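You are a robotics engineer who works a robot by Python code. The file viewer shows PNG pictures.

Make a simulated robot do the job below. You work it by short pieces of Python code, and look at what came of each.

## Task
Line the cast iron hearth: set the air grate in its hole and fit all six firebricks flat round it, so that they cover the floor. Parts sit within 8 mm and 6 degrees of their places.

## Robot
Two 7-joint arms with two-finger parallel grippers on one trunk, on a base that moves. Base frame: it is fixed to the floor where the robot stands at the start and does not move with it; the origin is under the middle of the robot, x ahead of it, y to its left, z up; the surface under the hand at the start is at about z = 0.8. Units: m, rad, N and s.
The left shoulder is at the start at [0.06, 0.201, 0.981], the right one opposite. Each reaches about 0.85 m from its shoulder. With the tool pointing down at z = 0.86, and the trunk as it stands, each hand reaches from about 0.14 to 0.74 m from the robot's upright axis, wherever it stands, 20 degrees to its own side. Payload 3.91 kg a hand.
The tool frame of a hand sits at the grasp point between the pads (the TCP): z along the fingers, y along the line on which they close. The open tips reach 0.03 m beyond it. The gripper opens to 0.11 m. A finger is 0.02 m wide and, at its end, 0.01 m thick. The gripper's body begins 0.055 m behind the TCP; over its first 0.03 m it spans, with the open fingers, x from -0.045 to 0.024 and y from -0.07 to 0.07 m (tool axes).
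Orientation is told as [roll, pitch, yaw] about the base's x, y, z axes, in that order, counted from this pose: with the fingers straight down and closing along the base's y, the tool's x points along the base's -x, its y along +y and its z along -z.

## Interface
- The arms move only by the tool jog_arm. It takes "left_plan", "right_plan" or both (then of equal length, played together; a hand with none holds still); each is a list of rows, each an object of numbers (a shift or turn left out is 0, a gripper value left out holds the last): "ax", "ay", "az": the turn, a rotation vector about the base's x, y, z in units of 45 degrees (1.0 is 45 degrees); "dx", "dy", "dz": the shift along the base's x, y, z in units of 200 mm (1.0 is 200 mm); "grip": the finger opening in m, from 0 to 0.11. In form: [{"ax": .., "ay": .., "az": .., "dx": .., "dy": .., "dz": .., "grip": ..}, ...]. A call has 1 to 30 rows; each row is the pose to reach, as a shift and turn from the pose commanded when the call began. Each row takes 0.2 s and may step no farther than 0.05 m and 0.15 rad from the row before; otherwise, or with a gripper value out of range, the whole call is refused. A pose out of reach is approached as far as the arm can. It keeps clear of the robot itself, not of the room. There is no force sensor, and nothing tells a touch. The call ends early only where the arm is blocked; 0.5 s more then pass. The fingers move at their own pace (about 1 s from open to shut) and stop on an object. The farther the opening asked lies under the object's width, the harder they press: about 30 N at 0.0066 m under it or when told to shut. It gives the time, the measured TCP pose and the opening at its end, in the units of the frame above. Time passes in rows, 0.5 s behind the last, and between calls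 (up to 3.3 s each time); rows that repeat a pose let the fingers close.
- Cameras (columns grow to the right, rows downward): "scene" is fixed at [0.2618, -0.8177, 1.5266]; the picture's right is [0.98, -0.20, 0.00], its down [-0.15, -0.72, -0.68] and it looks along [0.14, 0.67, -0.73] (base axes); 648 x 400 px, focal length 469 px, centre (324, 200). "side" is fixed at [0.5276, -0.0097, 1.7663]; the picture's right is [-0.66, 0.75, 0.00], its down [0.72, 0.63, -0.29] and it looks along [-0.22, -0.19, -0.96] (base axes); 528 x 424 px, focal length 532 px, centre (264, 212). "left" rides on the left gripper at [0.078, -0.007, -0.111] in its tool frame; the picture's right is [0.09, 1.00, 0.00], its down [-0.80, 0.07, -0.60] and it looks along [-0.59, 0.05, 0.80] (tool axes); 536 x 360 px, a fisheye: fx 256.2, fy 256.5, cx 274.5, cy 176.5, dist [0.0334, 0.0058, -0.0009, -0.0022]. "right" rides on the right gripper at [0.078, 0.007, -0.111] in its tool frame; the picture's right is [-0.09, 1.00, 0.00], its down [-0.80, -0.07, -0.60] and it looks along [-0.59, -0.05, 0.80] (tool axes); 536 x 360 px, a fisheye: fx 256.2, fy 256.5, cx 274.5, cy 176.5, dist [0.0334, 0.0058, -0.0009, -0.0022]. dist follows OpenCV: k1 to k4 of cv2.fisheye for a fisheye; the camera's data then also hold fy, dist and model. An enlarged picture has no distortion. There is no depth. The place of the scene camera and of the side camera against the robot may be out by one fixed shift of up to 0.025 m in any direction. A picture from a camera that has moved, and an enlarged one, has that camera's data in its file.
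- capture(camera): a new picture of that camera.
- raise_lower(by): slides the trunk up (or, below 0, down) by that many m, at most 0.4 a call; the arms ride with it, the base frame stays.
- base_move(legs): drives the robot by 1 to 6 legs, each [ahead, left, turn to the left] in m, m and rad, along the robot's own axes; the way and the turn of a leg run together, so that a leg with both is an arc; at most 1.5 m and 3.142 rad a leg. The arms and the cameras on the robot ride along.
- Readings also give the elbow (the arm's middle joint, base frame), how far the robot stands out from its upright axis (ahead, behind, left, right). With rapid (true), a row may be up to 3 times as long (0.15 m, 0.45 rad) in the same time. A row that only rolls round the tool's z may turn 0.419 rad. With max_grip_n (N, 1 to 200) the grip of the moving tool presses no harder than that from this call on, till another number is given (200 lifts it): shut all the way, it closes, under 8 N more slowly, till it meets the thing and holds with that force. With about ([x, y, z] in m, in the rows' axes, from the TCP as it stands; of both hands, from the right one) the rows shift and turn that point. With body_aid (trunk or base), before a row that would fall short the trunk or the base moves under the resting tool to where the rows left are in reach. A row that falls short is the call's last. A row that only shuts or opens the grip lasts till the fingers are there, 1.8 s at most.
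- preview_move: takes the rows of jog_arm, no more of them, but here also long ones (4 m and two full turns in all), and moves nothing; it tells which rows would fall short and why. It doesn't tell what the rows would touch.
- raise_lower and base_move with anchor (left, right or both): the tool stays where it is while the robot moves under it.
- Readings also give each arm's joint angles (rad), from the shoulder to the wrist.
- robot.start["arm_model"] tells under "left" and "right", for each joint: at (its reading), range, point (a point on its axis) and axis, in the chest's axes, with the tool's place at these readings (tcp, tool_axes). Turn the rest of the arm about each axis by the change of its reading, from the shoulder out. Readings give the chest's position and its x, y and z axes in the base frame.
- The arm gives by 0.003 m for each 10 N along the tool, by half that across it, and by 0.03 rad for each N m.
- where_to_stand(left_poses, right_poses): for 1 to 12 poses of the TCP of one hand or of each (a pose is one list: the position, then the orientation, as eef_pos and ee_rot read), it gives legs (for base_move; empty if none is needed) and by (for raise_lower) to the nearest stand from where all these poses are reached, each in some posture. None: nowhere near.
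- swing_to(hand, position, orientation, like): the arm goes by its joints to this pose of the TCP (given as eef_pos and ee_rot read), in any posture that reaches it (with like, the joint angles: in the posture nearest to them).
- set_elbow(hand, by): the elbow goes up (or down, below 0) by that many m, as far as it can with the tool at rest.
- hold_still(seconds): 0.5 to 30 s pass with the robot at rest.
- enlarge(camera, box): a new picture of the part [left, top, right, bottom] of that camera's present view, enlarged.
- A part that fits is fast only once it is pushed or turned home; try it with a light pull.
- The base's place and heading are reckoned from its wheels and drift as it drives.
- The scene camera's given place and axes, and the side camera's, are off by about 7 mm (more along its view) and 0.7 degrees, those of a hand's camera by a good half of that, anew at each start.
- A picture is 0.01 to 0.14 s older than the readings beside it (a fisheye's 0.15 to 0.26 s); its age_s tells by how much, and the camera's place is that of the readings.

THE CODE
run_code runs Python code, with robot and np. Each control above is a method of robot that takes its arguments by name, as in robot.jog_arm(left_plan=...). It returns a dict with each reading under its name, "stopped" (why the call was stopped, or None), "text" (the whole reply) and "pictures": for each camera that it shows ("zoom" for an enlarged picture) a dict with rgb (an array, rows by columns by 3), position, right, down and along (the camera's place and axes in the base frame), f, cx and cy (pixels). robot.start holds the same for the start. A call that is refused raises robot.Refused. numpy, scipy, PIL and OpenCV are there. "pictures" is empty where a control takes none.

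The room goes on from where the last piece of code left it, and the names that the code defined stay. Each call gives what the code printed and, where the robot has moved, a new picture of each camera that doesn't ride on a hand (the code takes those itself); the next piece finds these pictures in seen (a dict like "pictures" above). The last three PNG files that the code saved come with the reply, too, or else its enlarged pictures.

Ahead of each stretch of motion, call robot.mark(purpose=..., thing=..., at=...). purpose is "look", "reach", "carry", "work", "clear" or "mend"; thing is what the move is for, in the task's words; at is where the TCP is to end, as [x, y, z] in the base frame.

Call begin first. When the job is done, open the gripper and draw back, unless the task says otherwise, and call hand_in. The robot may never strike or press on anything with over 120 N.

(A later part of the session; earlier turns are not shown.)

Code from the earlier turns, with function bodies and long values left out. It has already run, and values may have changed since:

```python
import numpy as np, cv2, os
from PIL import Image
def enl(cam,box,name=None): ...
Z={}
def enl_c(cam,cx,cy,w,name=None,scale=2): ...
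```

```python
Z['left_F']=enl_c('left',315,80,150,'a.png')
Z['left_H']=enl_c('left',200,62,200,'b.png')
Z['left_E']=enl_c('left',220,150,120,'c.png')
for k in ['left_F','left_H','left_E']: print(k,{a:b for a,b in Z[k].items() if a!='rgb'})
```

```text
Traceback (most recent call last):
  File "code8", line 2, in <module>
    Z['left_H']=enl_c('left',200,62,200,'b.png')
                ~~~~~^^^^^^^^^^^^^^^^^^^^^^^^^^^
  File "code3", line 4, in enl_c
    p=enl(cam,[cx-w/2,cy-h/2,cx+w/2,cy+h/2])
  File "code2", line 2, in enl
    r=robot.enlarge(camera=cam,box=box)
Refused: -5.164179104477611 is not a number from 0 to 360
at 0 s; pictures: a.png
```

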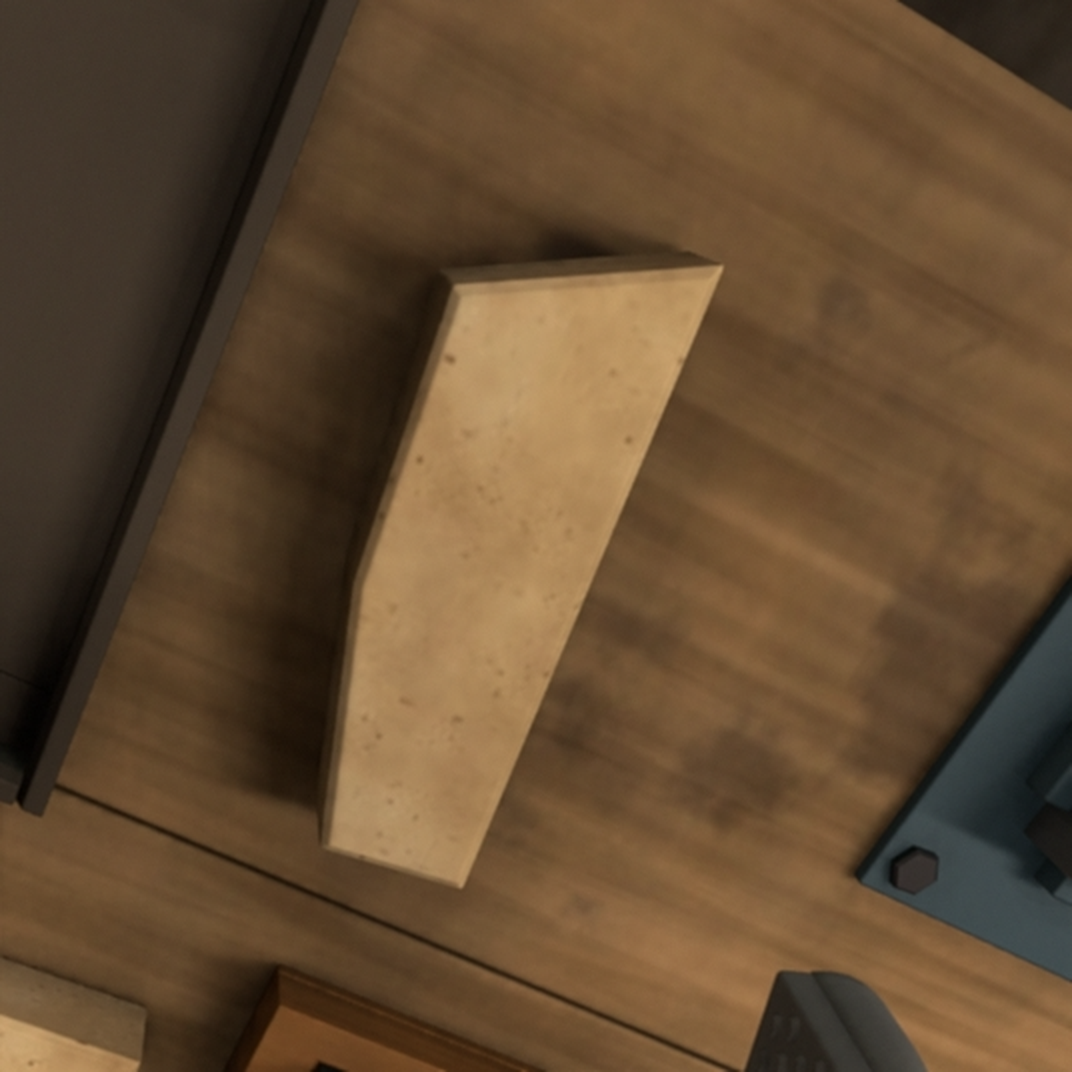

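```python
Z['right_AC']=enl_c('right',235,80,180,'a.png')
Z['right_BG']=enl_c('right',312,100,140,'b.png')
Z['right_H']=enl_c('right',420,98,180,'c.png')
for k in ['right_AC','right_BG','right_H']: print(k,{a:b for a,b in Z[k].items() if a!='rgb'})
```

```text
right_AC {'position': array([ 0.2214, -0.3792,  1.2401]), 'right': array([0.0888, 0.996 , 0.0026]), 'down': array([ 0.8011, -0.073 ,  0.594 ]), 'along': array([ 0.5918, -0.0507, -0.8045]), 'f': 629.9, 'cx': 393.9, 'cy': 551.3, 'age_s': 0.187}
right_BG {'position': array([ 0.2214, -0.3792,  1.2401]), 'right': array([0.0888, 0.996 , 0.0026]), 'down': array([ 0.8011, -0.073 ,  0.594 ]), 'along': array([ 0.5918, -0.0507, -0.8045]), 'f': 870.0, 'cx': 118.9, 'cy': 557.2, 'age_s': 0.187}
right_H {'position': array([ 0.2214, -0.3792,  1.2401]), 'right': array([0.0888, 0.996 , 0.0026]), 'down': array([ 0.8011, -0.073 ,  0.594 ]), 'along': array([ 0.5918, -0.0507, -0.8045]), 'f': 443.8, 'cx': -98.0, 'cy': 470.4, 'age_s': 0.187}
at 0 s; pictures: a.png, b.png, c.png
```

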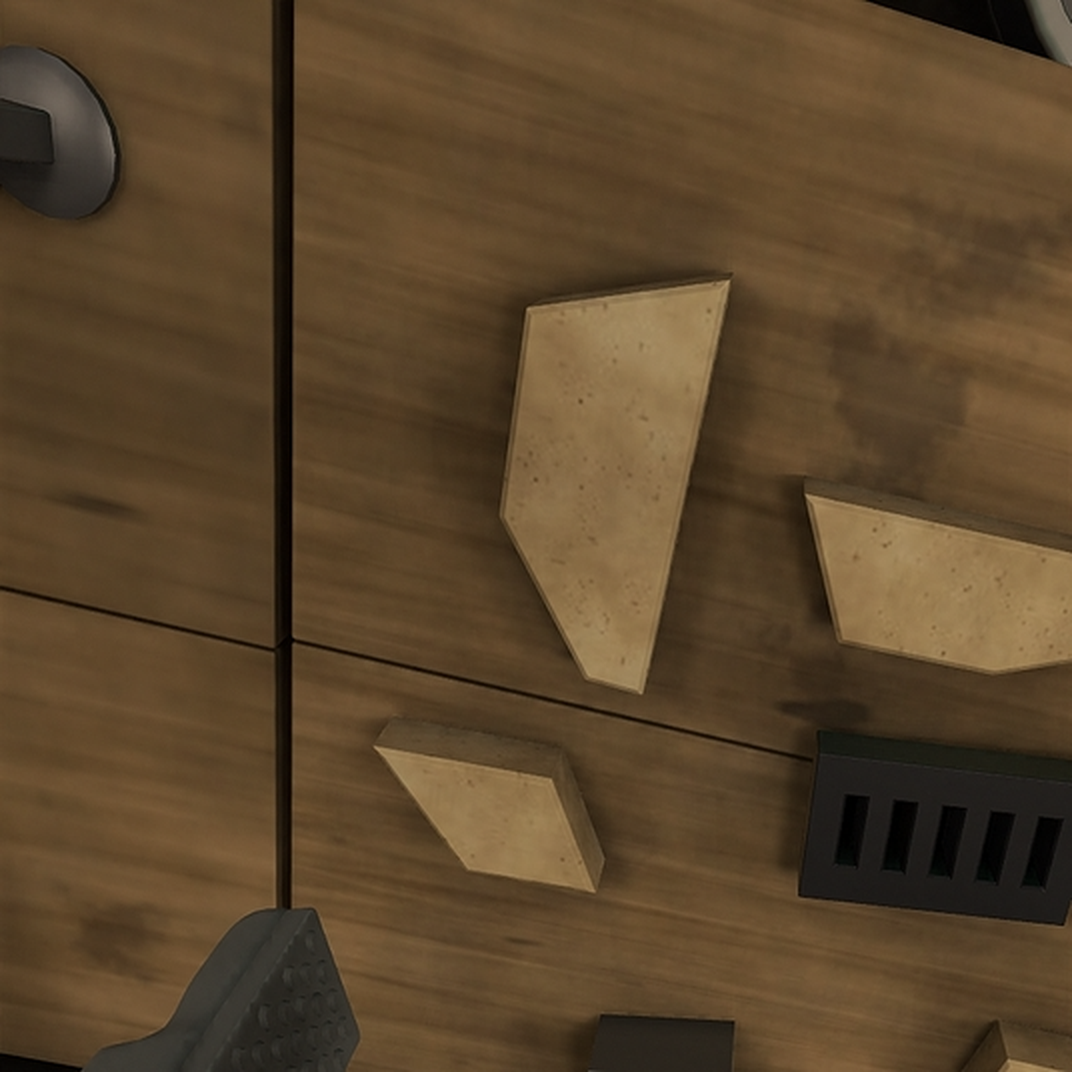

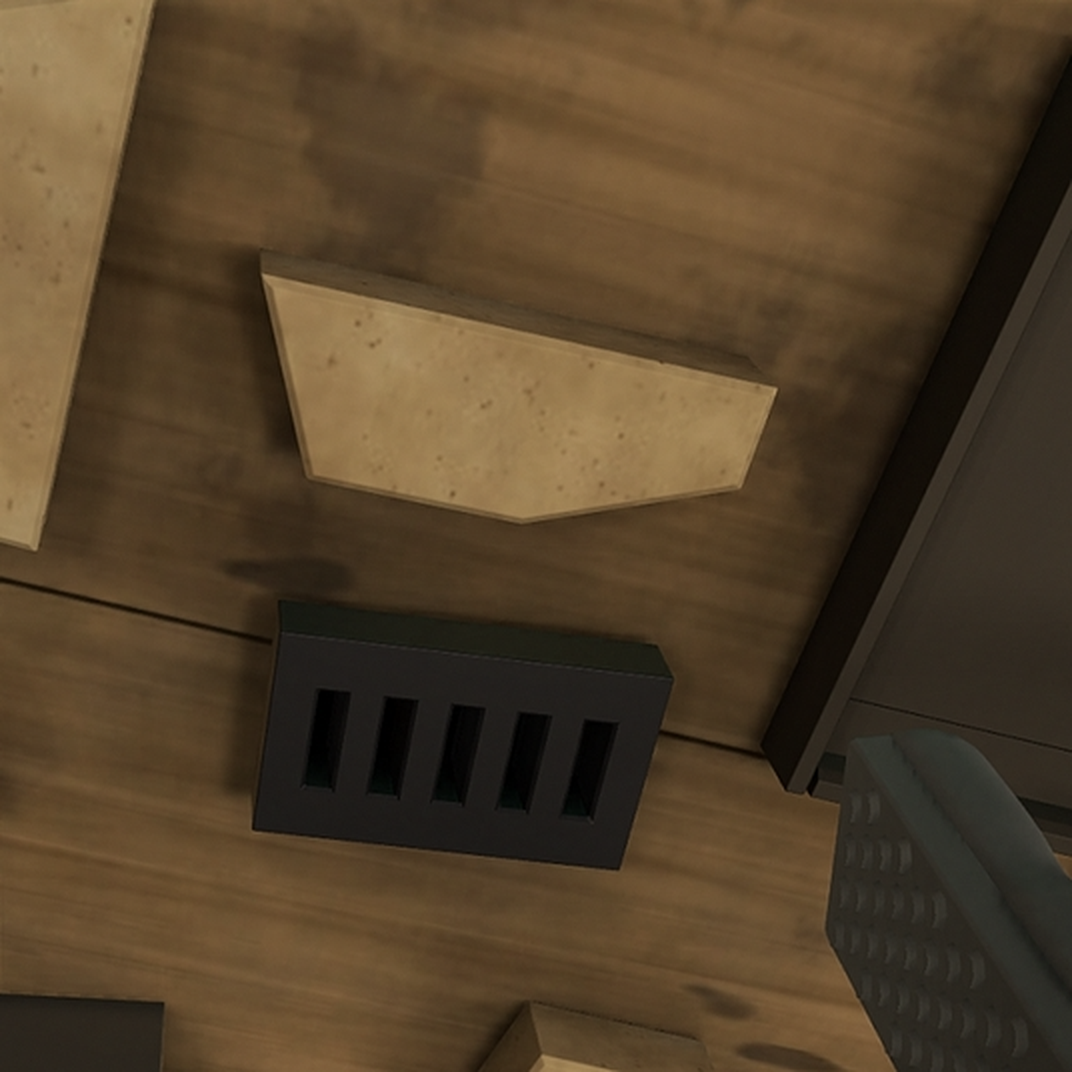

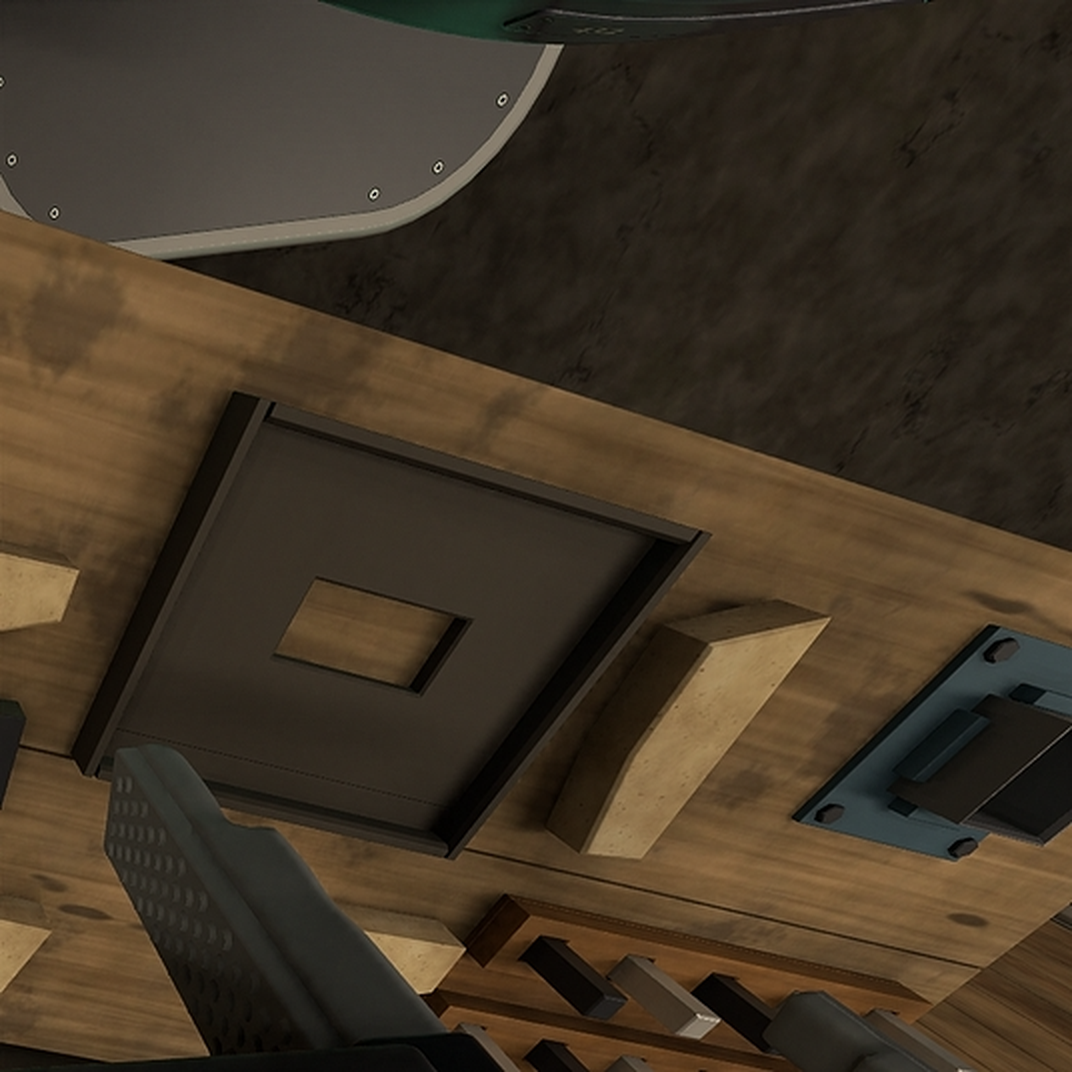

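```python
def enl_s(cam,box,name=None,scale=2):
    p=enl(cam,box)
    if name:
        im=Image.fromarray(p['rgb']); im=im.resize((im.width*scale,im.height*scale),Image.LANCZOS); im.save(name)
    return p
Z['left_H']=enl_s('left',[105,0,295,120],'a.png')
Z['left_E']=enl_s('left',[175,110,275,190],'b.png')
Z['left_DG']=enl_s('left',[35,30,135,170],'c.png')
for k in ['left_F','left_H','left_E','left_DG']: print(k,Z[k]['rgb'].shape,{a:b for a,b in Z[k].items() if a in('f','cx','cy')})
```

```text
left_F (536, 536, 3) {'f': 778.3, 'cx': 117.0, 'cy': 604.6}
left_H (536, 536, 3) {'f': 528.2, 'cx': 486.3, 'cy': 580.1}
left_E (536, 536, 3) {'f': 1283.2, 'cx': 533.3, 'cy': 410.4}
left_DG (536, 536, 3) {'f': 594.1, 'cx': 891.4, 'cy': 548.4}
at 0 s; pictures: a.png, b.png, c.png
```

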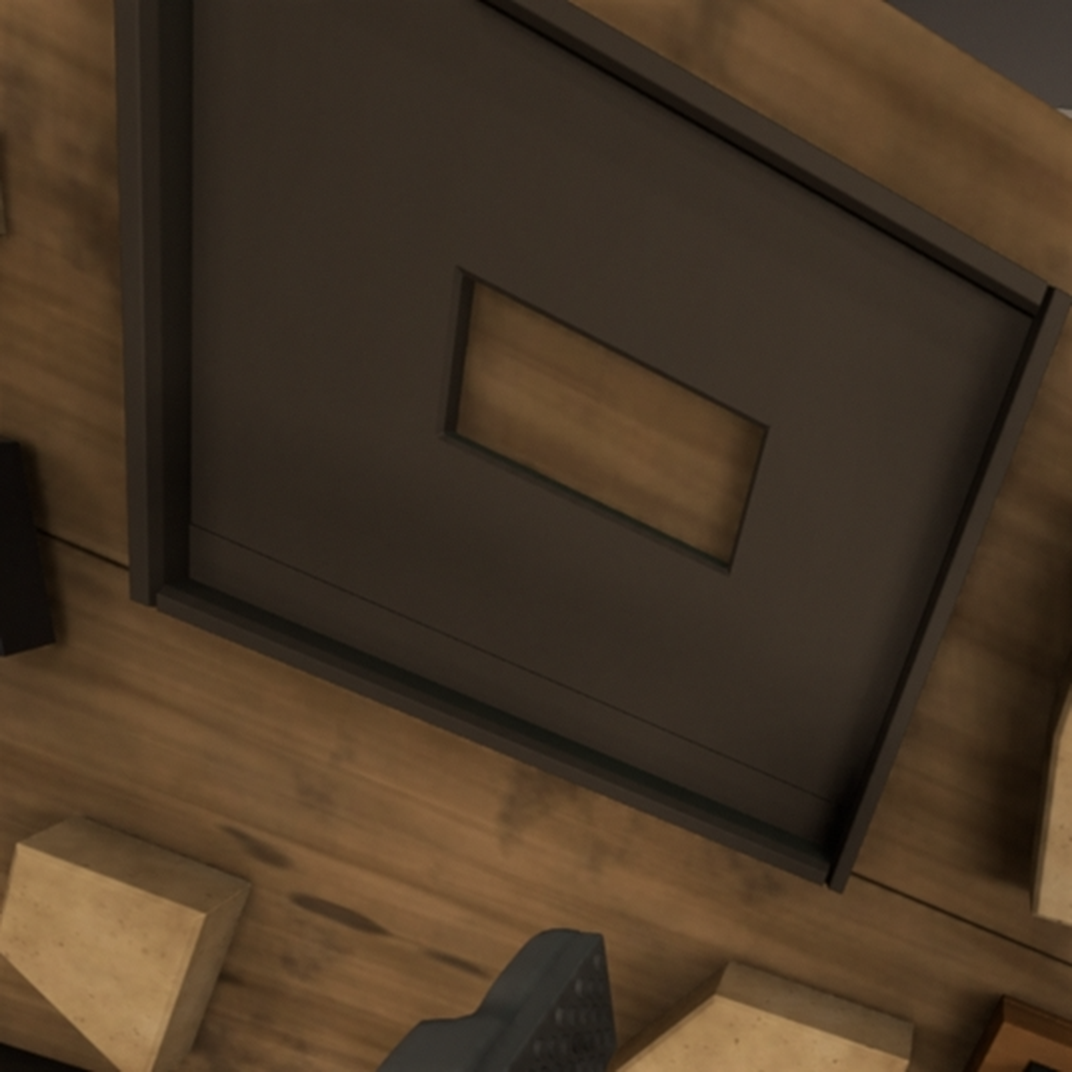

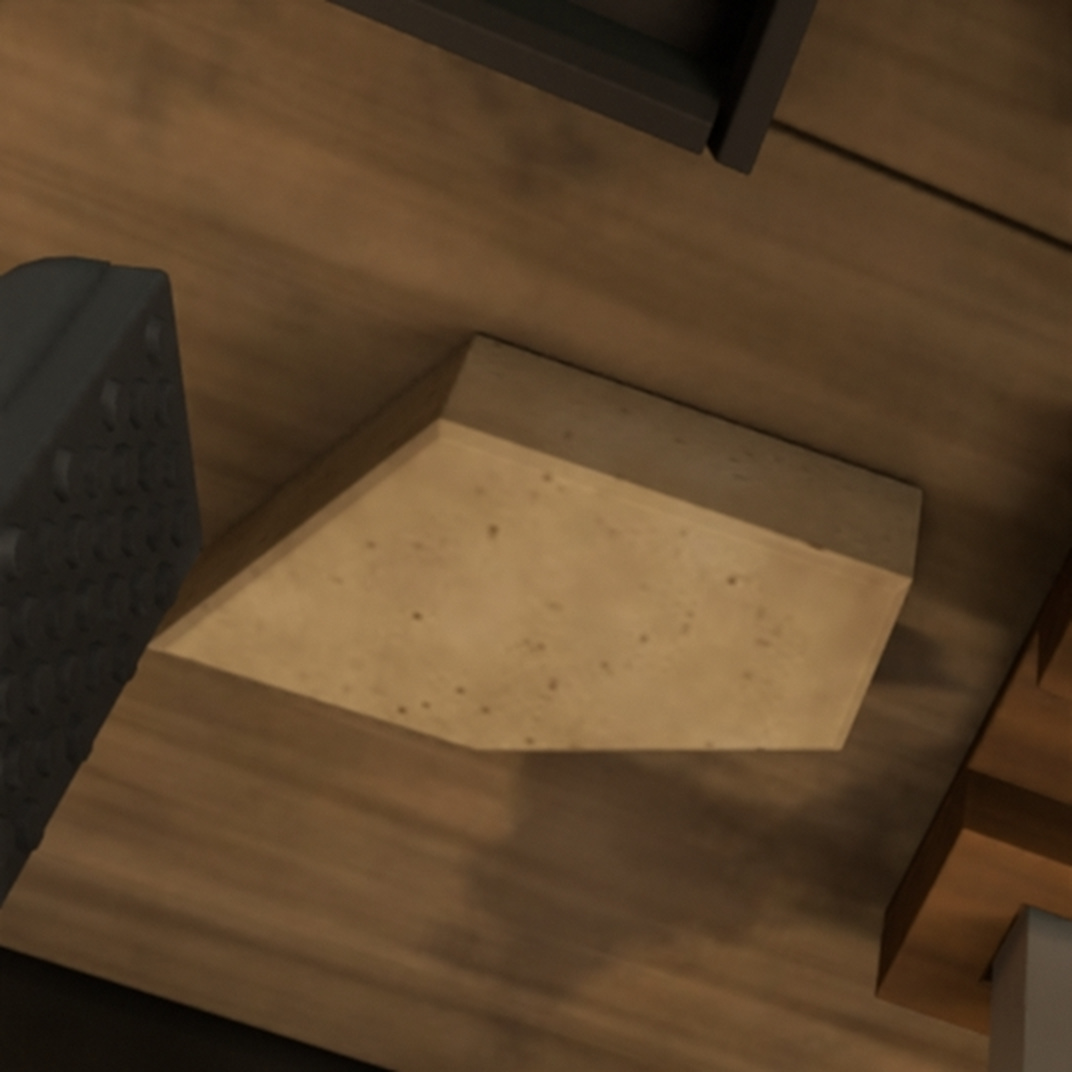

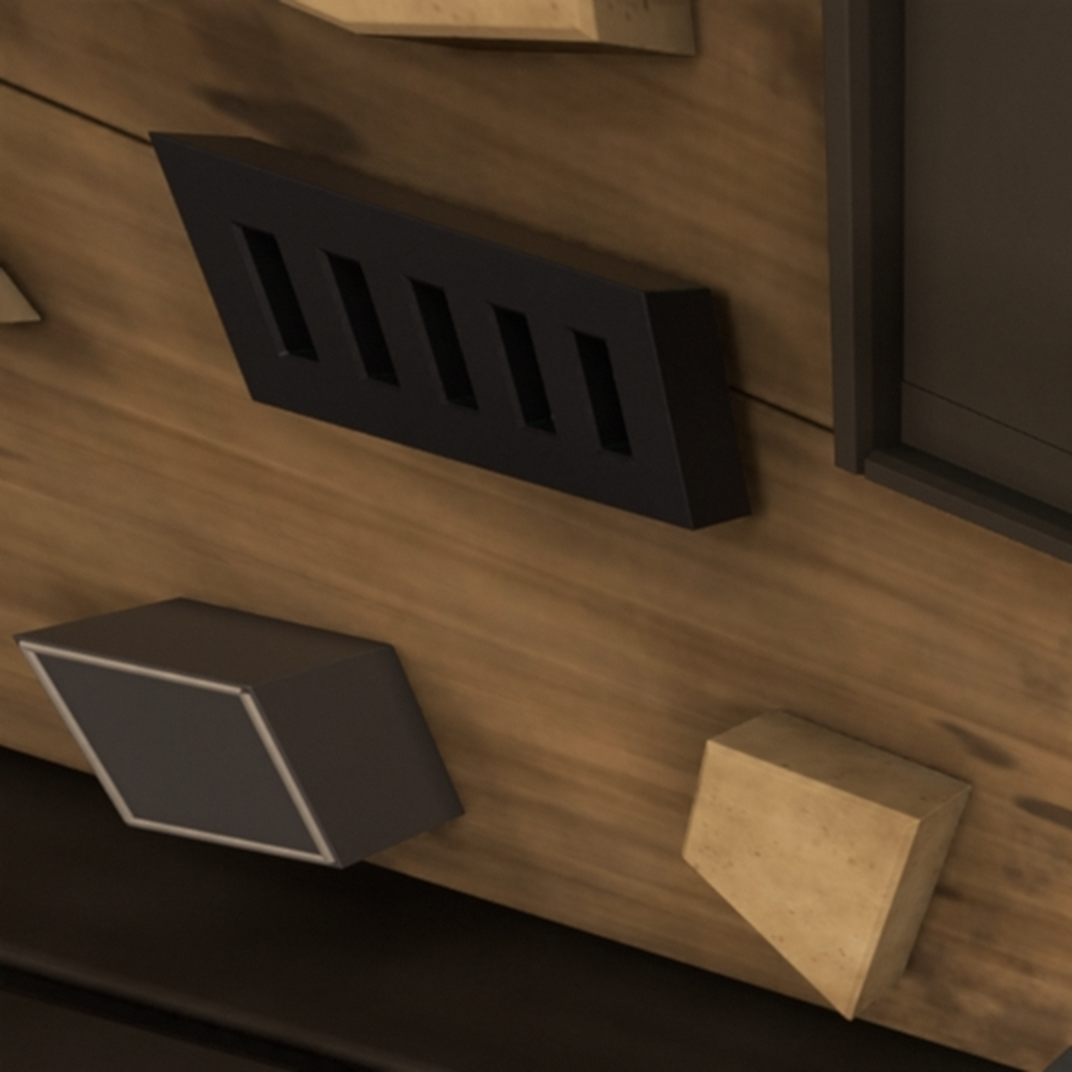

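```python
from scipy.optimize import least_squares
from scipy.spatial.transform import Rotation as Rot
obs={
'side_A':dict(A0=(901,344),A0b=(914,423),A1=(645,139),A2=(332,277),A3=(179,555),A4=(228,651),A4b=(260,722)),
'scene_A':dict(A0=(216,156),A1=(276,519),A2=(686,576),A3=(1031,394),A4=(1049,270),A1b=(293,614),A2b=(693,672),A3b=(1029,491)),
'right_AC':dict(A0=(730,281),A1=(526,307),A2=(500,517),A3=(585,679),A4=(644,694),C0=(374,746),C1=(467,870),C2=(597,892),C3=(553,778)),
'side_B':dict(B0=(421,65),B1=(257,286),B2=(415,546),B3=(669,741),B4=(796,667),B3b=(683,795),B4b=(806,722),B2b=(434,603)),
'scene_BG':dict(B0=(234,668),B1=(498,584),B2=(524,325),B3=(447,101),B4=(318,94),B0b=(243,761),B1b=(498,679),G0=(729,593),G1=(1063,593),G2=(1027,118),G3=(716,117),G0b=(726,666),G1b=(1059,667)),
'right_BG':dict(B0=(262,274),B1=(306,478),B2=(524,524),B3=(742,488),B4=(778,388),B0b=(261,250),G0=(280,632),G1=(253,829),G2=(620,869),G3=(674,679),G0b=(279,601),G3b=(657,645)),
'side_C':dict(C0=(489,130),C1=(357,411),C2=(492,644),C3=(662,422),C2b=(535,706),C3b=(699,497)),
'scene_C':dict(C0=(488,643),C1=(805,426),C2=(803,106),C3=(501,213),C0b=(480,735),C1b=(789,523)),
'side_D':dict(D0=(673,155),D1=(375,236),D2=(227,655),D3=(828,488),D3b=(864,518),D2b=(279,684)),
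'scene_D':dict(D0=(390,457),D1=(676,533),D2=(952,331),D3=(401,186),D0b=(371,563),D1b=(651,642),D2b=(919,442)),
'left_DG':dict(D0=(707,741),D1=(683,857),D2=(851,1020),D3=(919,821),D3b=(971,787),G0=(149,132),G1=(252,399),G2=(694,529),G3=(644,293),G3b=(710,289),G2b=(751,515)),
'side_E':dict(E0=(165,155),E1=(347,484),E2=(679,746),E3=(889,609),E4=(624,148)),
'scene_EF':dict(E0=(1103,637),E1=(1087,471),E2=(986,320),E3=(841,314),E4=(844,525),E0b=(1089,729),E4b=(835,617),F2=(310,283),F3=(546,249),F4=(537,158),F3b=(542,341)),
'left_E':dict(E0=(148,648),E1=(477,749),E2=(842,750),E3=(912,579),E4=(440,419),E4b=(476,333),E3b=(922,489)),
'left_F':dict(F0=(724,265),F1=(454,284),F2=(358,585),F3=(324,847),F4=(463,888)),
'side_F':dict(F3=(196,507),F4=(347,717)),
'right_H':dict(F0=(831,618),F1=(708,643),F3=(583,853),F4=(641,858),F0b=(778,600),F1b=(665,624),F3b=(548,828),h0=(315,577),h1=(272,655),h2=(421,696),h3=(474,619),o0=(258,398),o1=(83,774),o2=(455,859),o3=(711,534)),
'side_G':dict(G0=(498,65),G1=(201,259),G2=(550,757),G3=(847,553),G2b=(571,793),G3b=(863,595)),
'side_H1':dict(h0=(695,519),h1=(527,610),o0=(771,90),o1=(52,473)),
'side_H2':dict(o2=(523,813)),
'scene_H':dict(h1=(696,491),h2=(739,239),h3=(573,226),o0=(206,638),o1=(997,706),o2=(1061,39),o0b=(217,721),o1b=(992,789)),
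'left_H':dict(h0=(458,266),h1=(441,436),h2=(730,574),h3=(769,427),o1=(131,600),o2=(843,892)),
}
cams=['side','scene','left','right']
def camR(p):
    R=np.array([p['right'],p['down'],p['along']]); U,S,Vt=np.linalg.svd(R); return U@Vt
def corr_cam(p,c):
    R=camR(p); return np.array(p['position'])+c[:3], R@Rot.from_rotvec(c[3:6]).as_matrix().T
def proj(p,X,c=np.zeros(6)):
    t,R=corr_cam(p,c); Y=(np.atleast_2d(X)-t)@R.T
    return np.c_[p['f']*Y[:,0]/Y[:,2]+p['cx'],p['f']*Y[:,1]/Y[:,2]+p['cy']]
def back(p,uv,z,c=np.zeros(6)):
    t,R=corr_cam(p,c); d=np.array([(uv[0]-p['cx'])/p['f'],(uv[1]-p['cy'])/p['f'],1])@R
    return t+d*(z-t[2])/d[2]
names=sorted({n.rstrip('b') for o in obs.values() for n in o})
def zof(n,zs):
    zt,hb,hg,hgb,hh,ho=zs
    if n[0]=='G': return zt+(hgb if n.endswith('b') else hg)
    if n.endswith('b'): return zt
    return zt+{'h':hh,'o':ho}.get(n[0],hb)
zs0=np.array([0.8,0.028,0.035,0.008,0.01,0.03])
xy0=[]
for n in names:
    for k,o in obs.items():
        if n in o: xy0.append(back(Z[k],np.array(o[n])/2,zof(n,zs0))[:2]); break
x0=np.r_[np.zeros(24),np.zeros(3),zs0,np.ravel(xy0)]
def res(x,rep=False):
    C=x[:24].reshape(4,6); sh=x[24:27]; zs=x[27:33]; xy=dict(zip(names,x[33:].reshape(-1,2)))
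    r=[]
    for k,o in obs.items():
        c=C[cams.index(k.split('_')[0])]
        for n,uv in o.items():
            e=proj(Z[k],np.r_[xy[n.rstrip('b')],zof(n,zs)],c)[0]*2-uv
            if rep and np.hypot(*e)>2.5: print(k,n,e.round(1))
            r+=list(e/1.5)
    for i in range(4):
        if i<2: r+=list((C[i,:3]-sh)/0.005)+list(C[i,3:]/0.008)
        else: r+=list(C[i,:3]/0.0025)+list(C[i,3:]/0.005)
    r+=list(sh/0.015)
    return np.array(r)
sol=least_squares(res,x0,loss='soft_l1',x_scale=0.01)
x=sol.x; print('rms',np.sqrt(np.mean(res(x,True)**2)))
CC=dict(zip(cams,x[:24].reshape(4,6))); zs=x[27:33]; XY=dict(zip(names,x[33:].reshape(-1,2)))
for k in CC: print(k,CC[k].round(4))
print(zs.round(4))
for n in names: print(n,XY[n].round(4))
```

```text
side_B B2b [1.7 2.7]
scene_BG B2 [0.7 4. ]
scene_BG G1b [-3.8 -0.3]
right_BG B2 [-4.5 -1.4]
side_C C2 [-1.4 -2.4]
side_C C3b [ 2.8 -4.1]
scene_EF E1 [4.7 7.7]
right_H h1 [-1.3  3.6]
side_G G3 [0.2 2.6]
side_H2 o2 [-0.1 -4. ]
scene_H o0b [-0.7 -5. ]
scene_H o1b [ 0.  -3.8]
rms 0.8241984226367394
side [-0.0001 -0.0027 -0.0097  0.0013  0.0013  0.0073]
scene [-0.0042 -0.0084 -0.0072  0.0162 -0.     -0.0047]
left [-0.001  -0.0006  0.003  -0.0098  0.0059  0.0028]
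right [ 0.001   0.0007 -0.0024 -0.005  -0.0038 -0.0037]
[0.8006 0.0277 0.0266 0.0053 0.0095 0.0252]
A0 [ 0.2463 -0.3974]
A1 [ 0.2473 -0.4537]
A2 [ 0.2992 -0.4733]
A3 [ 0.3496 -0.4569]
A4 [ 0.3561 -0.4392]
B0 [ 0.3014 -0.3813]
B1 [ 0.3453 -0.3746]
B2 [ 0.3601 -0.3259]
B3 [ 0.3568 -0.2751]
B4 [ 0.3351 -0.2688]
C0 [ 0.3651 -0.5318]
C1 [ 0.4128 -0.5121]
C2 [ 0.4258 -0.4675]
C3 [ 0.3819 -0.4745]
D0 [ 0.5126 -0.3187]
D1 [ 0.5508 -0.3425]
D2 [ 0.6079 -0.3133]
D3 [ 0.5322 -0.2659]
E0 [ 0.5899 -0.1431]
E1 [ 0.6043 -0.0932]
E2 [ 0.5987 -0.0356]
E3 [ 0.5664 -0.0263]
E4 [ 0.546  -0.0961]
F0 [0.3866 0.0711]
F1 [0.394  0.0223]
F2 [0.4487 0.0117]
F3 [0.5058 0.0116]
F4 [0.5126 0.0453]
G0 [ 0.3817 -0.3834]
G1 [ 0.4345 -0.3948]
G2 [ 0.4552 -0.2988]
G3 [ 0.4025 -0.2876]
h0 [ 0.3528 -0.1551]
h1 [ 0.3901 -0.1675]
h2 [ 0.4168 -0.0887]
h3 [ 0.3795 -0.0762]
o0 [ 0.2765 -0.2027]
o1 [ 0.4364 -0.2568]
o2 [ 0.5055 -0.0517]
o3 [0.3459 0.0014]
at 0 s; pictures: none, as the robot has not moved
```

```python
P={k:np.array([XY[n] for n in names if n[0]==k]) for k in 'ABCDEFGho'}
def area(p): return 0.5*np.sum(p[:,0]*np.roll(p[:,1],-1)-np.roll(p[:,0],-1)*p[:,1])
for k,p in P.items():
    e=np.roll(p,-1,0)-p; L=np.hypot(*e.T); a=np.degrees(np.arctan2(e[:,1],e[:,0]))
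    ang=180-((a-np.roll(a,1))%360)
    print(k,'area',round(area(p)*1e6),'len',(L*1000).round(1),'dir',a.round(1),'int',ang.round(1))
e=P['o']; u=(e[1]-e[0])+(e[2]-e[3]); v=(e[3]-e[0])+(e[2]-e[1])
th=(np.arctan2(u[1],u[0])*170+ (np.arctan2(v[1],v[0])-np.pi/2)*216)/386; Hc=e.mean(0); print(np.degrees(th),Hc)
def R2(a): return np.array([[np.cos(a),-np.sin(a)],[np.sin(a),np.cos(a)]])
toH=lambda p:(np.asarray(p)[...,:2]-Hc)@R2(th)*1000
print(toH(P['o']).round(1)); print(toH(P['h']).round(1))
zf=0.81
for k,uv,z,n in [('side_H1',(757,155),zf,'floor corner 0'),('side_H1',(104,503),zf,'floor corner 1'),('side_H1',(173,470),zf,'line'),('side_H2',(600,718),zf,'line'),('left_H',(190,580),zf,'floor c1'),('left_H',(190,524),zf,'line'),('left_H',(1030,318),zf,'floor c3'),('scene_H',(1024,108),zf,'floor c2'),('scene_H',(966,100),zf,'line'),('scene_H',(262,620),zf,'near wall foot'),('scene_H',(600,75),zf,'+y wall foot'),('side_H1',(780,107),0.826,'top inner'),('side_H1',(61,487),0.826,'top inner')]:
    print(n,toH(back(Z[k],np.array(uv)/2,z,CC[k.split('_')[0]])).round(1))
```

```text
A area 4908 len [ 56.3  55.5  53.1  18.8 117.5] dir [-89.  -20.7  18.   69.8 159.1] int [ 68.2 111.7 141.2 128.3  90.6]
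B area 3929 len [ 44.5  50.9  50.9  22.6 117.5] dir [   8.7   73.2   93.7  164.  -106.7] int [ 64.6 115.6 159.5 109.7  90.7]
C area 2134 len [51.6 46.4 44.4 59.8] dir [  22.5   73.8 -170.9 -106.4] int [ 51.2 128.7  64.7 115.4]
D area 3701 len [45.  64.1 89.3 56.3] dir [ -31.9   27.1  148.  -110.3] int [101.6 121.   59.1  78.3]
E area 4344 len [51.9 57.9 33.6 72.7 64.3] dir [  73.9   95.5  164.  -106.3  -46.9] int [ 59.2 158.4 111.5  90.3 120.6]
F area 5198 len [ 49.4  55.7  57.1  34.3 128.6] dir [-8.140e+01 -1.100e+01 -1.000e-01  7.860e+01  1.684e+02] int [ 69.8 109.6 169.1 101.3  90.2]
G area 5296 len [54.  98.2 53.9 98.1] dir [ -12.2   77.8  167.9 -102.2] int [89.9 90.  89.9 90.2]
h area 3274 len [39.3 83.2 39.3 83.3] dir [ -18.3   71.3  161.4 -108.7] int [89.6 90.3 89.9 90.1]
o area 36404 len [168.8 216.4 168.2 215.6] dir [ -18.7   71.4  161.6 -108.8] int [89.9 89.9 89.8 90.4]
-18.639085387984967 [ 0.39108282 -0.12742953]
[[ -84.5 -108. ]
 [  84.3 -108.1]
 [  84.2  108.4]
 [ -84.   107.7]]
[[-27.4 -38.5]
 [ 11.9 -38.3]
 [ 12.   44.9]
 [-27.3  44.9]]
floor corner 0 [ -78.1 -100.9]
floor corner 1 [  77.6 -101.6]
line [  61.9 -100.8]
line [62.4 99.9]
floor c1 [  78.2 -101.4]
line [  62.6 -101.4]
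floor c3 [-77.3 100.2]
floor c2 [76.5 99.6]
line [ 62.1 100.9]
near wall foot [-77.6 -87.5]
+y wall foot [-28.5 100. ]
top inner [ -84.7 -103.4]
top inner [  84.  -104.5]
at 0 s; pictures: none, as the robot has not moved
```

```python
from scipy.interpolate import PchipInterpolator
R0T=np.diag([-1.,1,-1])
def toolR(rpy): return Rot.from_euler('xyz',rpy).as_matrix()@R0T
cmd={'right':dict(p=np.array(robot.start['right_eef_pos']),yaw=0.0,g=0.11),'left':dict(p=np.array(robot.start['left_eef_pos']),yaw=0.0,g=0.11)}
def timing(path,yaws,vmax=0.042,wmax=0.135,n=None,ramp=2.5):
    # path: dense Nx3, yaws: dense N -> indices along the path, eased at both ends
    ds=np.maximum(np.linalg.norm(np.diff(path,axis=0),axis=1)/vmax,np.abs(np.diff(yaws))/wmax)+1e-9
    s=np.r_[0,np.cumsum(ds)]; S=s[-1]
    if n is None: n=int(np.ceil(S+ramp))
    n=max(n,2); t=np.linspace(0,n,2001); rr=min(ramp,n/2)
    v=np.minimum(1,np.minimum(t,n-t)/rr); c=np.r_[0,np.cumsum((v[1:]+v[:-1])/2)]; c*=S/c[-1]
    return np.interp(np.interp(np.arange(1,n+1),t,c),s,np.linspace(0,1,len(path)))
def sm(u,a=0,b=1):
    w=np.clip((u-a)/(b-a),0,1); return w*w*(3-2*w)
def bez(pts,u):
    from math import comb
    pts=np.array(pts,float); n=len(pts)-1
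    return sum(comb(n,i)*((1-u)**(n-i)*u**i)[:,None]*pts[i] for i in range(n+1))
def plan(hand,ctrl,yaw=None,g=None,yr=(0,1),gr=(0,1),n=None,**kw):
    c=cmd[hand]; yaw=c['yaw'] if yaw is None else yaw; g=c['g'] if g is None else g
    u=np.linspace(0,1,801); path=bez([c['p']]+list(ctrl),u)
    ys=c['yaw']+(yaw-c['yaw'])*np.clip((u-yr[0])/(yr[1]-yr[0]),0,1); gs=c['g']+(g-c['g'])*sm(u,*gr)
    ui=timing(path,ys,n=n,**kw)
    return [(np.array([np.interp(a,u,path[:,i]) for i in range(3)]),np.interp(a,u,ys),np.interp(a,u,gs)) for a in ui]
def rows(hand,pl):
    c=cmd[hand]; out=[]
    for p,y,g in pl:
        d=(p-c['p'])/0.2
        out.append(dict(dx=float(d[0]),dy=float(d[1]),dz=float(d[2]),az=float((y-c['yaw'])/(np.pi/4)),grip=float(np.clip(g,0,0.11))))
    return out
LOG=[]
def go(right=None,left=None,**kw):
    a={}
    if right: a['right_plan']=rows('right',right)
    if left: a['left_plan']=rows('left',left)
    r=robot.jog_arm(**a,**kw)
    for h,pl in (('right',right),('left',left)):
        if pl: cmd[h]=dict(p=pl[-1][0].copy(),yaw=pl[-1][1],g=pl[-1][2])
    global last; last=r; LOG.append(({k:dict(v) for k,v in cmd.items()},{k:v for k,v in r.items() if k!='pictures'}))
    print('stopped',r['stopped'],'t',r['time_s'],'pos',r['right_eef_pos'],'err mm',((np.array(r['right_eef_pos'])-cmd['right']['p'])*1000).round(1),'rot',r['right_ee_rot'],'cmd yaw',round(cmd['right']['yaw'],4),'gap',r['right_finger_gap'],'q',r['right_joint angles'],'chest',r['chest position'])
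    return r
Gc=P['G'].mean(0); print(Gc)
yG=np.radians(77.8)
pr=plan('right',[[0.36,-0.365,1.10],[Gc[0],Gc[1],1.0],[Gc[0],Gc[1],0.905]],yaw=yG,g=0.078,yr=(0,0.85))
pl=plan('left',[[0.33,0.27,1.08]],n=len(pr))
print(len(pr))
print(robot.preview_move(right_plan=rows('right',pr),left_plan=rows('left',pl))['text'])
```

```text
[ 0.41844684 -0.34115612]
14
every row is in reach
at 0 s; pictures: scene, side
```

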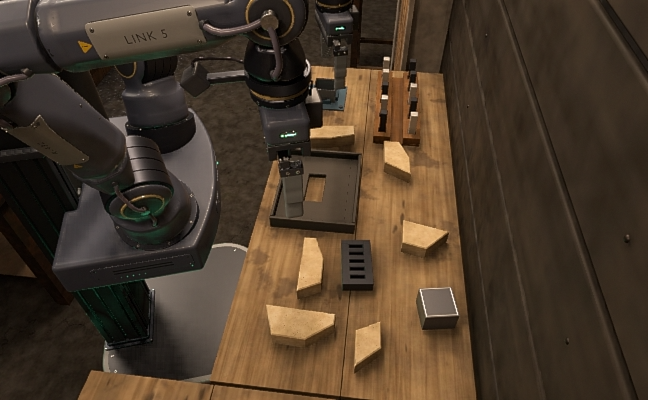

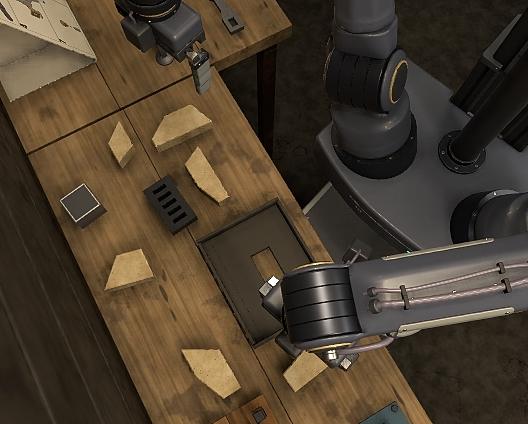

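```python
pr=plan('right',[[0.36,-0.365,1.10],[Gc[0],Gc[1],1.0],[Gc[0],Gc[1],0.89]],yaw=yG,g=0.078,yr=(0,0.85))
pl=plan('left',[[0.33,0.27,1.08]],n=len(pr))
robot.mark(purpose='reach',thing='air grate',at=[float(Gc[0]),float(Gc[1]),0.841])
r=go(right=pr,left=pl)
print(r['text'])
def cap(cam,name=None,scale=2):
    p=robot.capture(camera=cam)['pictures'][cam]
    if name:
        im=Image.fromarray(p['rgb']); im.resize((im.width*scale,im.height*scale),Image.LANCZOS).save(name)
    return p
p=cap('right','a.png')
Z['right_g1']=enl_s('right',[170,40,390,260],'b.png')
print({a:b for a,b in Z['right_g1'].items() if a!='rgb'})
Z['scene_g1']=enl_c('scene',356,250,120,'c.png')
```

```text
stopped None t 3.9 pos [0.4181, -0.3405, 0.8901] err mm [-0.3  0.7  0.1] rot [0.003, 0.001, 1.36] cmd yaw 1.3579 gap 0.078 q [-0.08, 0.337, -0.403, 1.819, -0.257, 0.925, -1.508] chest [0.0006, 0.0004, 0.9809]
time_s: 3.9
left_eef_pos: [0.3283, 0.2736, 1.0789]
left_ee_rot: [0.001, 0.002, 0.0]
left_finger_gap: 0.1101
left_joint angles: [-0.421, -0.127, -0.244, 1.773, -0.375, 1.559, 0.195]
left_elbow: [0.0186, 0.3304, 1.2914]
right_eef_pos: [0.4181, -0.3405, 0.8901]
right_ee_rot: [0.003, 0.001, 1.36]
right_finger_gap: 0.078
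right_joint angles: [-0.08, 0.337, -0.403, 1.819, -0.257, 0.925, -1.508]
right_elbow: [0.1726, -0.3029, 1.2843]
left joints allow a turn about the tool's z of: [3.142, -2.793]
right joints allow a turn about the tool's z of: [5.585, -1.571]
trunk travel left (down, up): [-0.425, 0.165]
robot x, y, heading: [0.0016, -0.0014, -0.002]
stands out: [0.478, 0.287, 0.401, 0.441]
chest position: [0.0006, 0.0004, 0.9809]
chest axes: [[1.0, 0.0, -0.0012], [0.0, 1.0, 0.0], [0.0012, 0.0, 1.0]]
{'position': array([ 0.3946, -0.4143,  1.0023]), 'right': array([-0.9552,  0.2959,  0.0043]), 'down': array([0.2402, 0.7665, 0.5956]), 'along': array([ 0.173 ,  0.57  , -0.8032]), 'f': 535.1, 'cx': 252.5, 'cy': 338.9, 'age_s': 0.184}
at 4 s; pictures: scene, side, a.png, b.png, c.png
```

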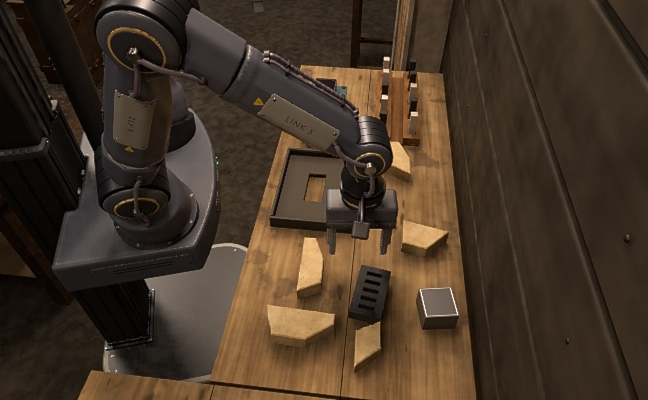

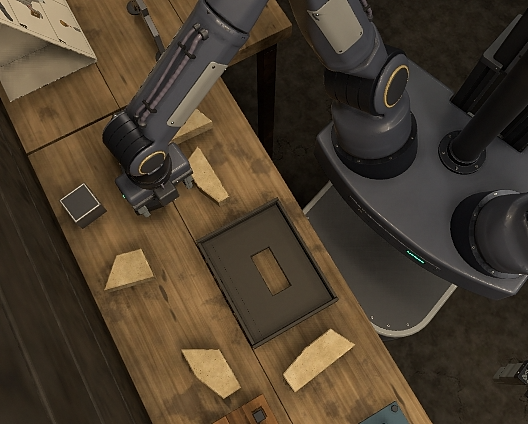

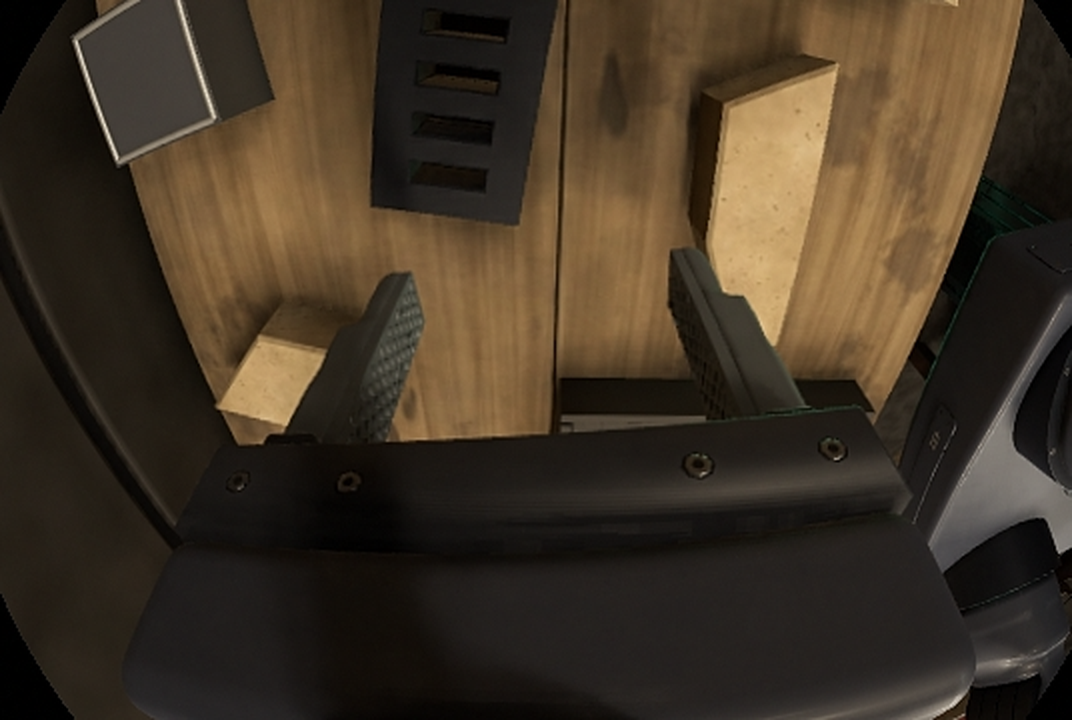

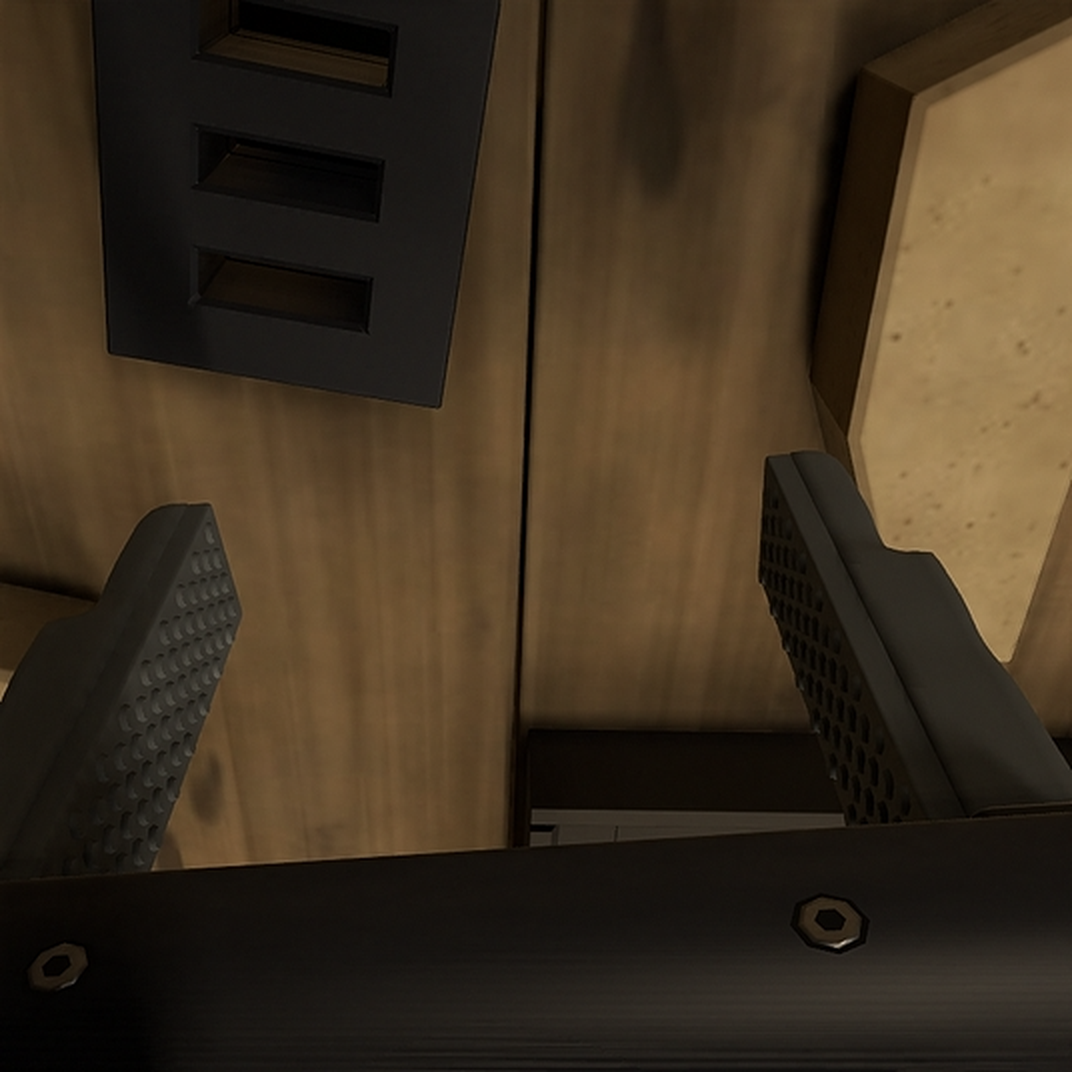

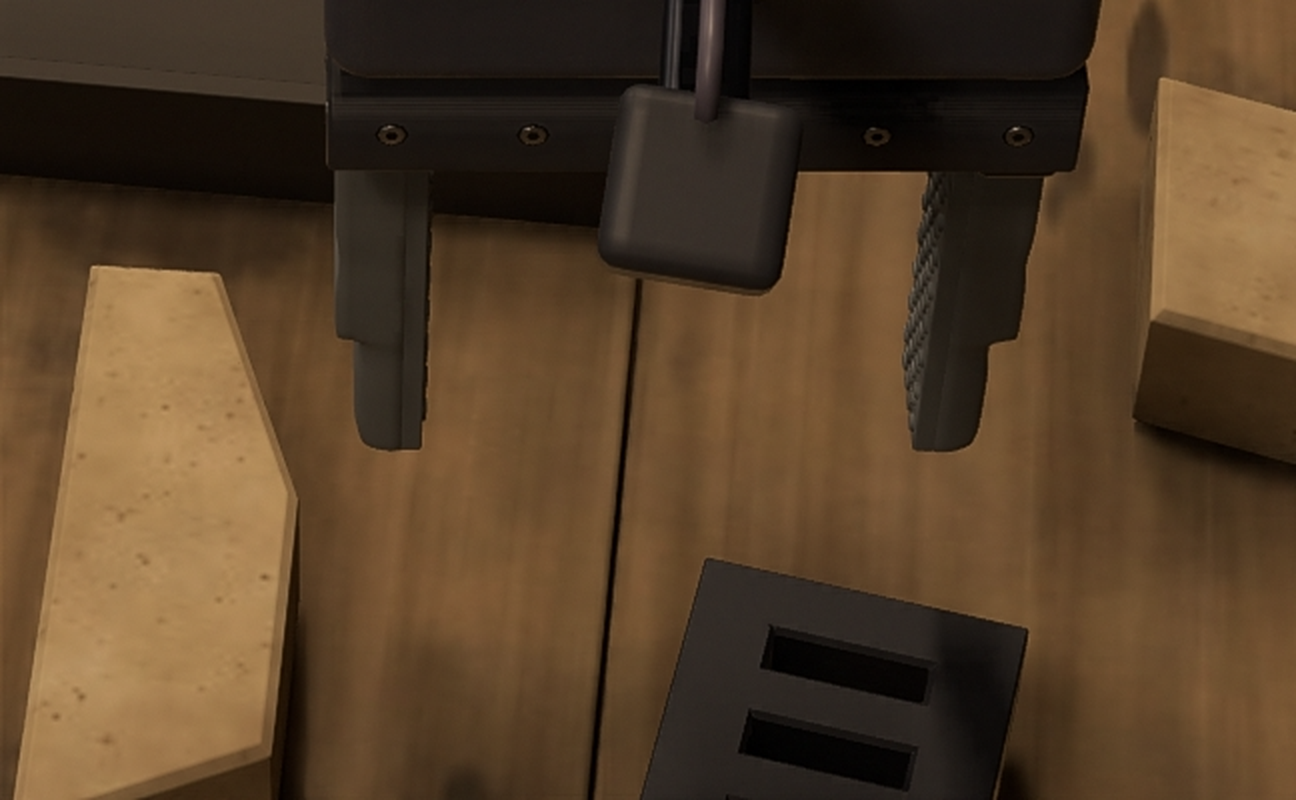

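```python
Z['scene_G2']=enl_c('scene',368,312,170,'a.png')
Z['side_F2']=enl_c('side',318,360,100,'b.png')
Z['side_H3']=enl_c('side',268,272,190,'c.png')
def overlay(p,c,segs,name,scale=2,gain=1.0,base=None):
    im=cv2.resize(np.clip(p['rgb'].astype(float)*gain,0,255).astype(np.uint8),None,fx=scale,fy=scale,interpolation=cv2.INTER_CUBIC) if base is None else base
    for s in segs:
        uv=proj(p,np.array(s),c)*scale-0.5
        if np.abs(uv).max()>2e4: continue
        for a in uv: cv2.circle(im,tuple((a*16).round().astype(int)),40,(0,255,0),1,cv2.LINE_AA,4)
    if name: Image.fromarray(im).save(name)
    return im
zt=zs[0]; zb=zt+zs[1]
pts=[np.c_[P[k],np.full(len(P[k]),zb)] for k in 'ABCDEF']+[np.c_[P['h'],np.full(4,zt+zs[4])],np.c_[P['o'],np.full(4,zt+zs[5])]]
overlay(Z['scene_G2'],CC['scene'],pts,'a.png'); overlay(Z['side_F2'],CC['side'],pts,'b.png'); overlay(Z['side_H3'],CC['side'],pts,'c.png',gain=1.6)
```

```text
at 4 s; pictures: a.png, b.png, c.png
```

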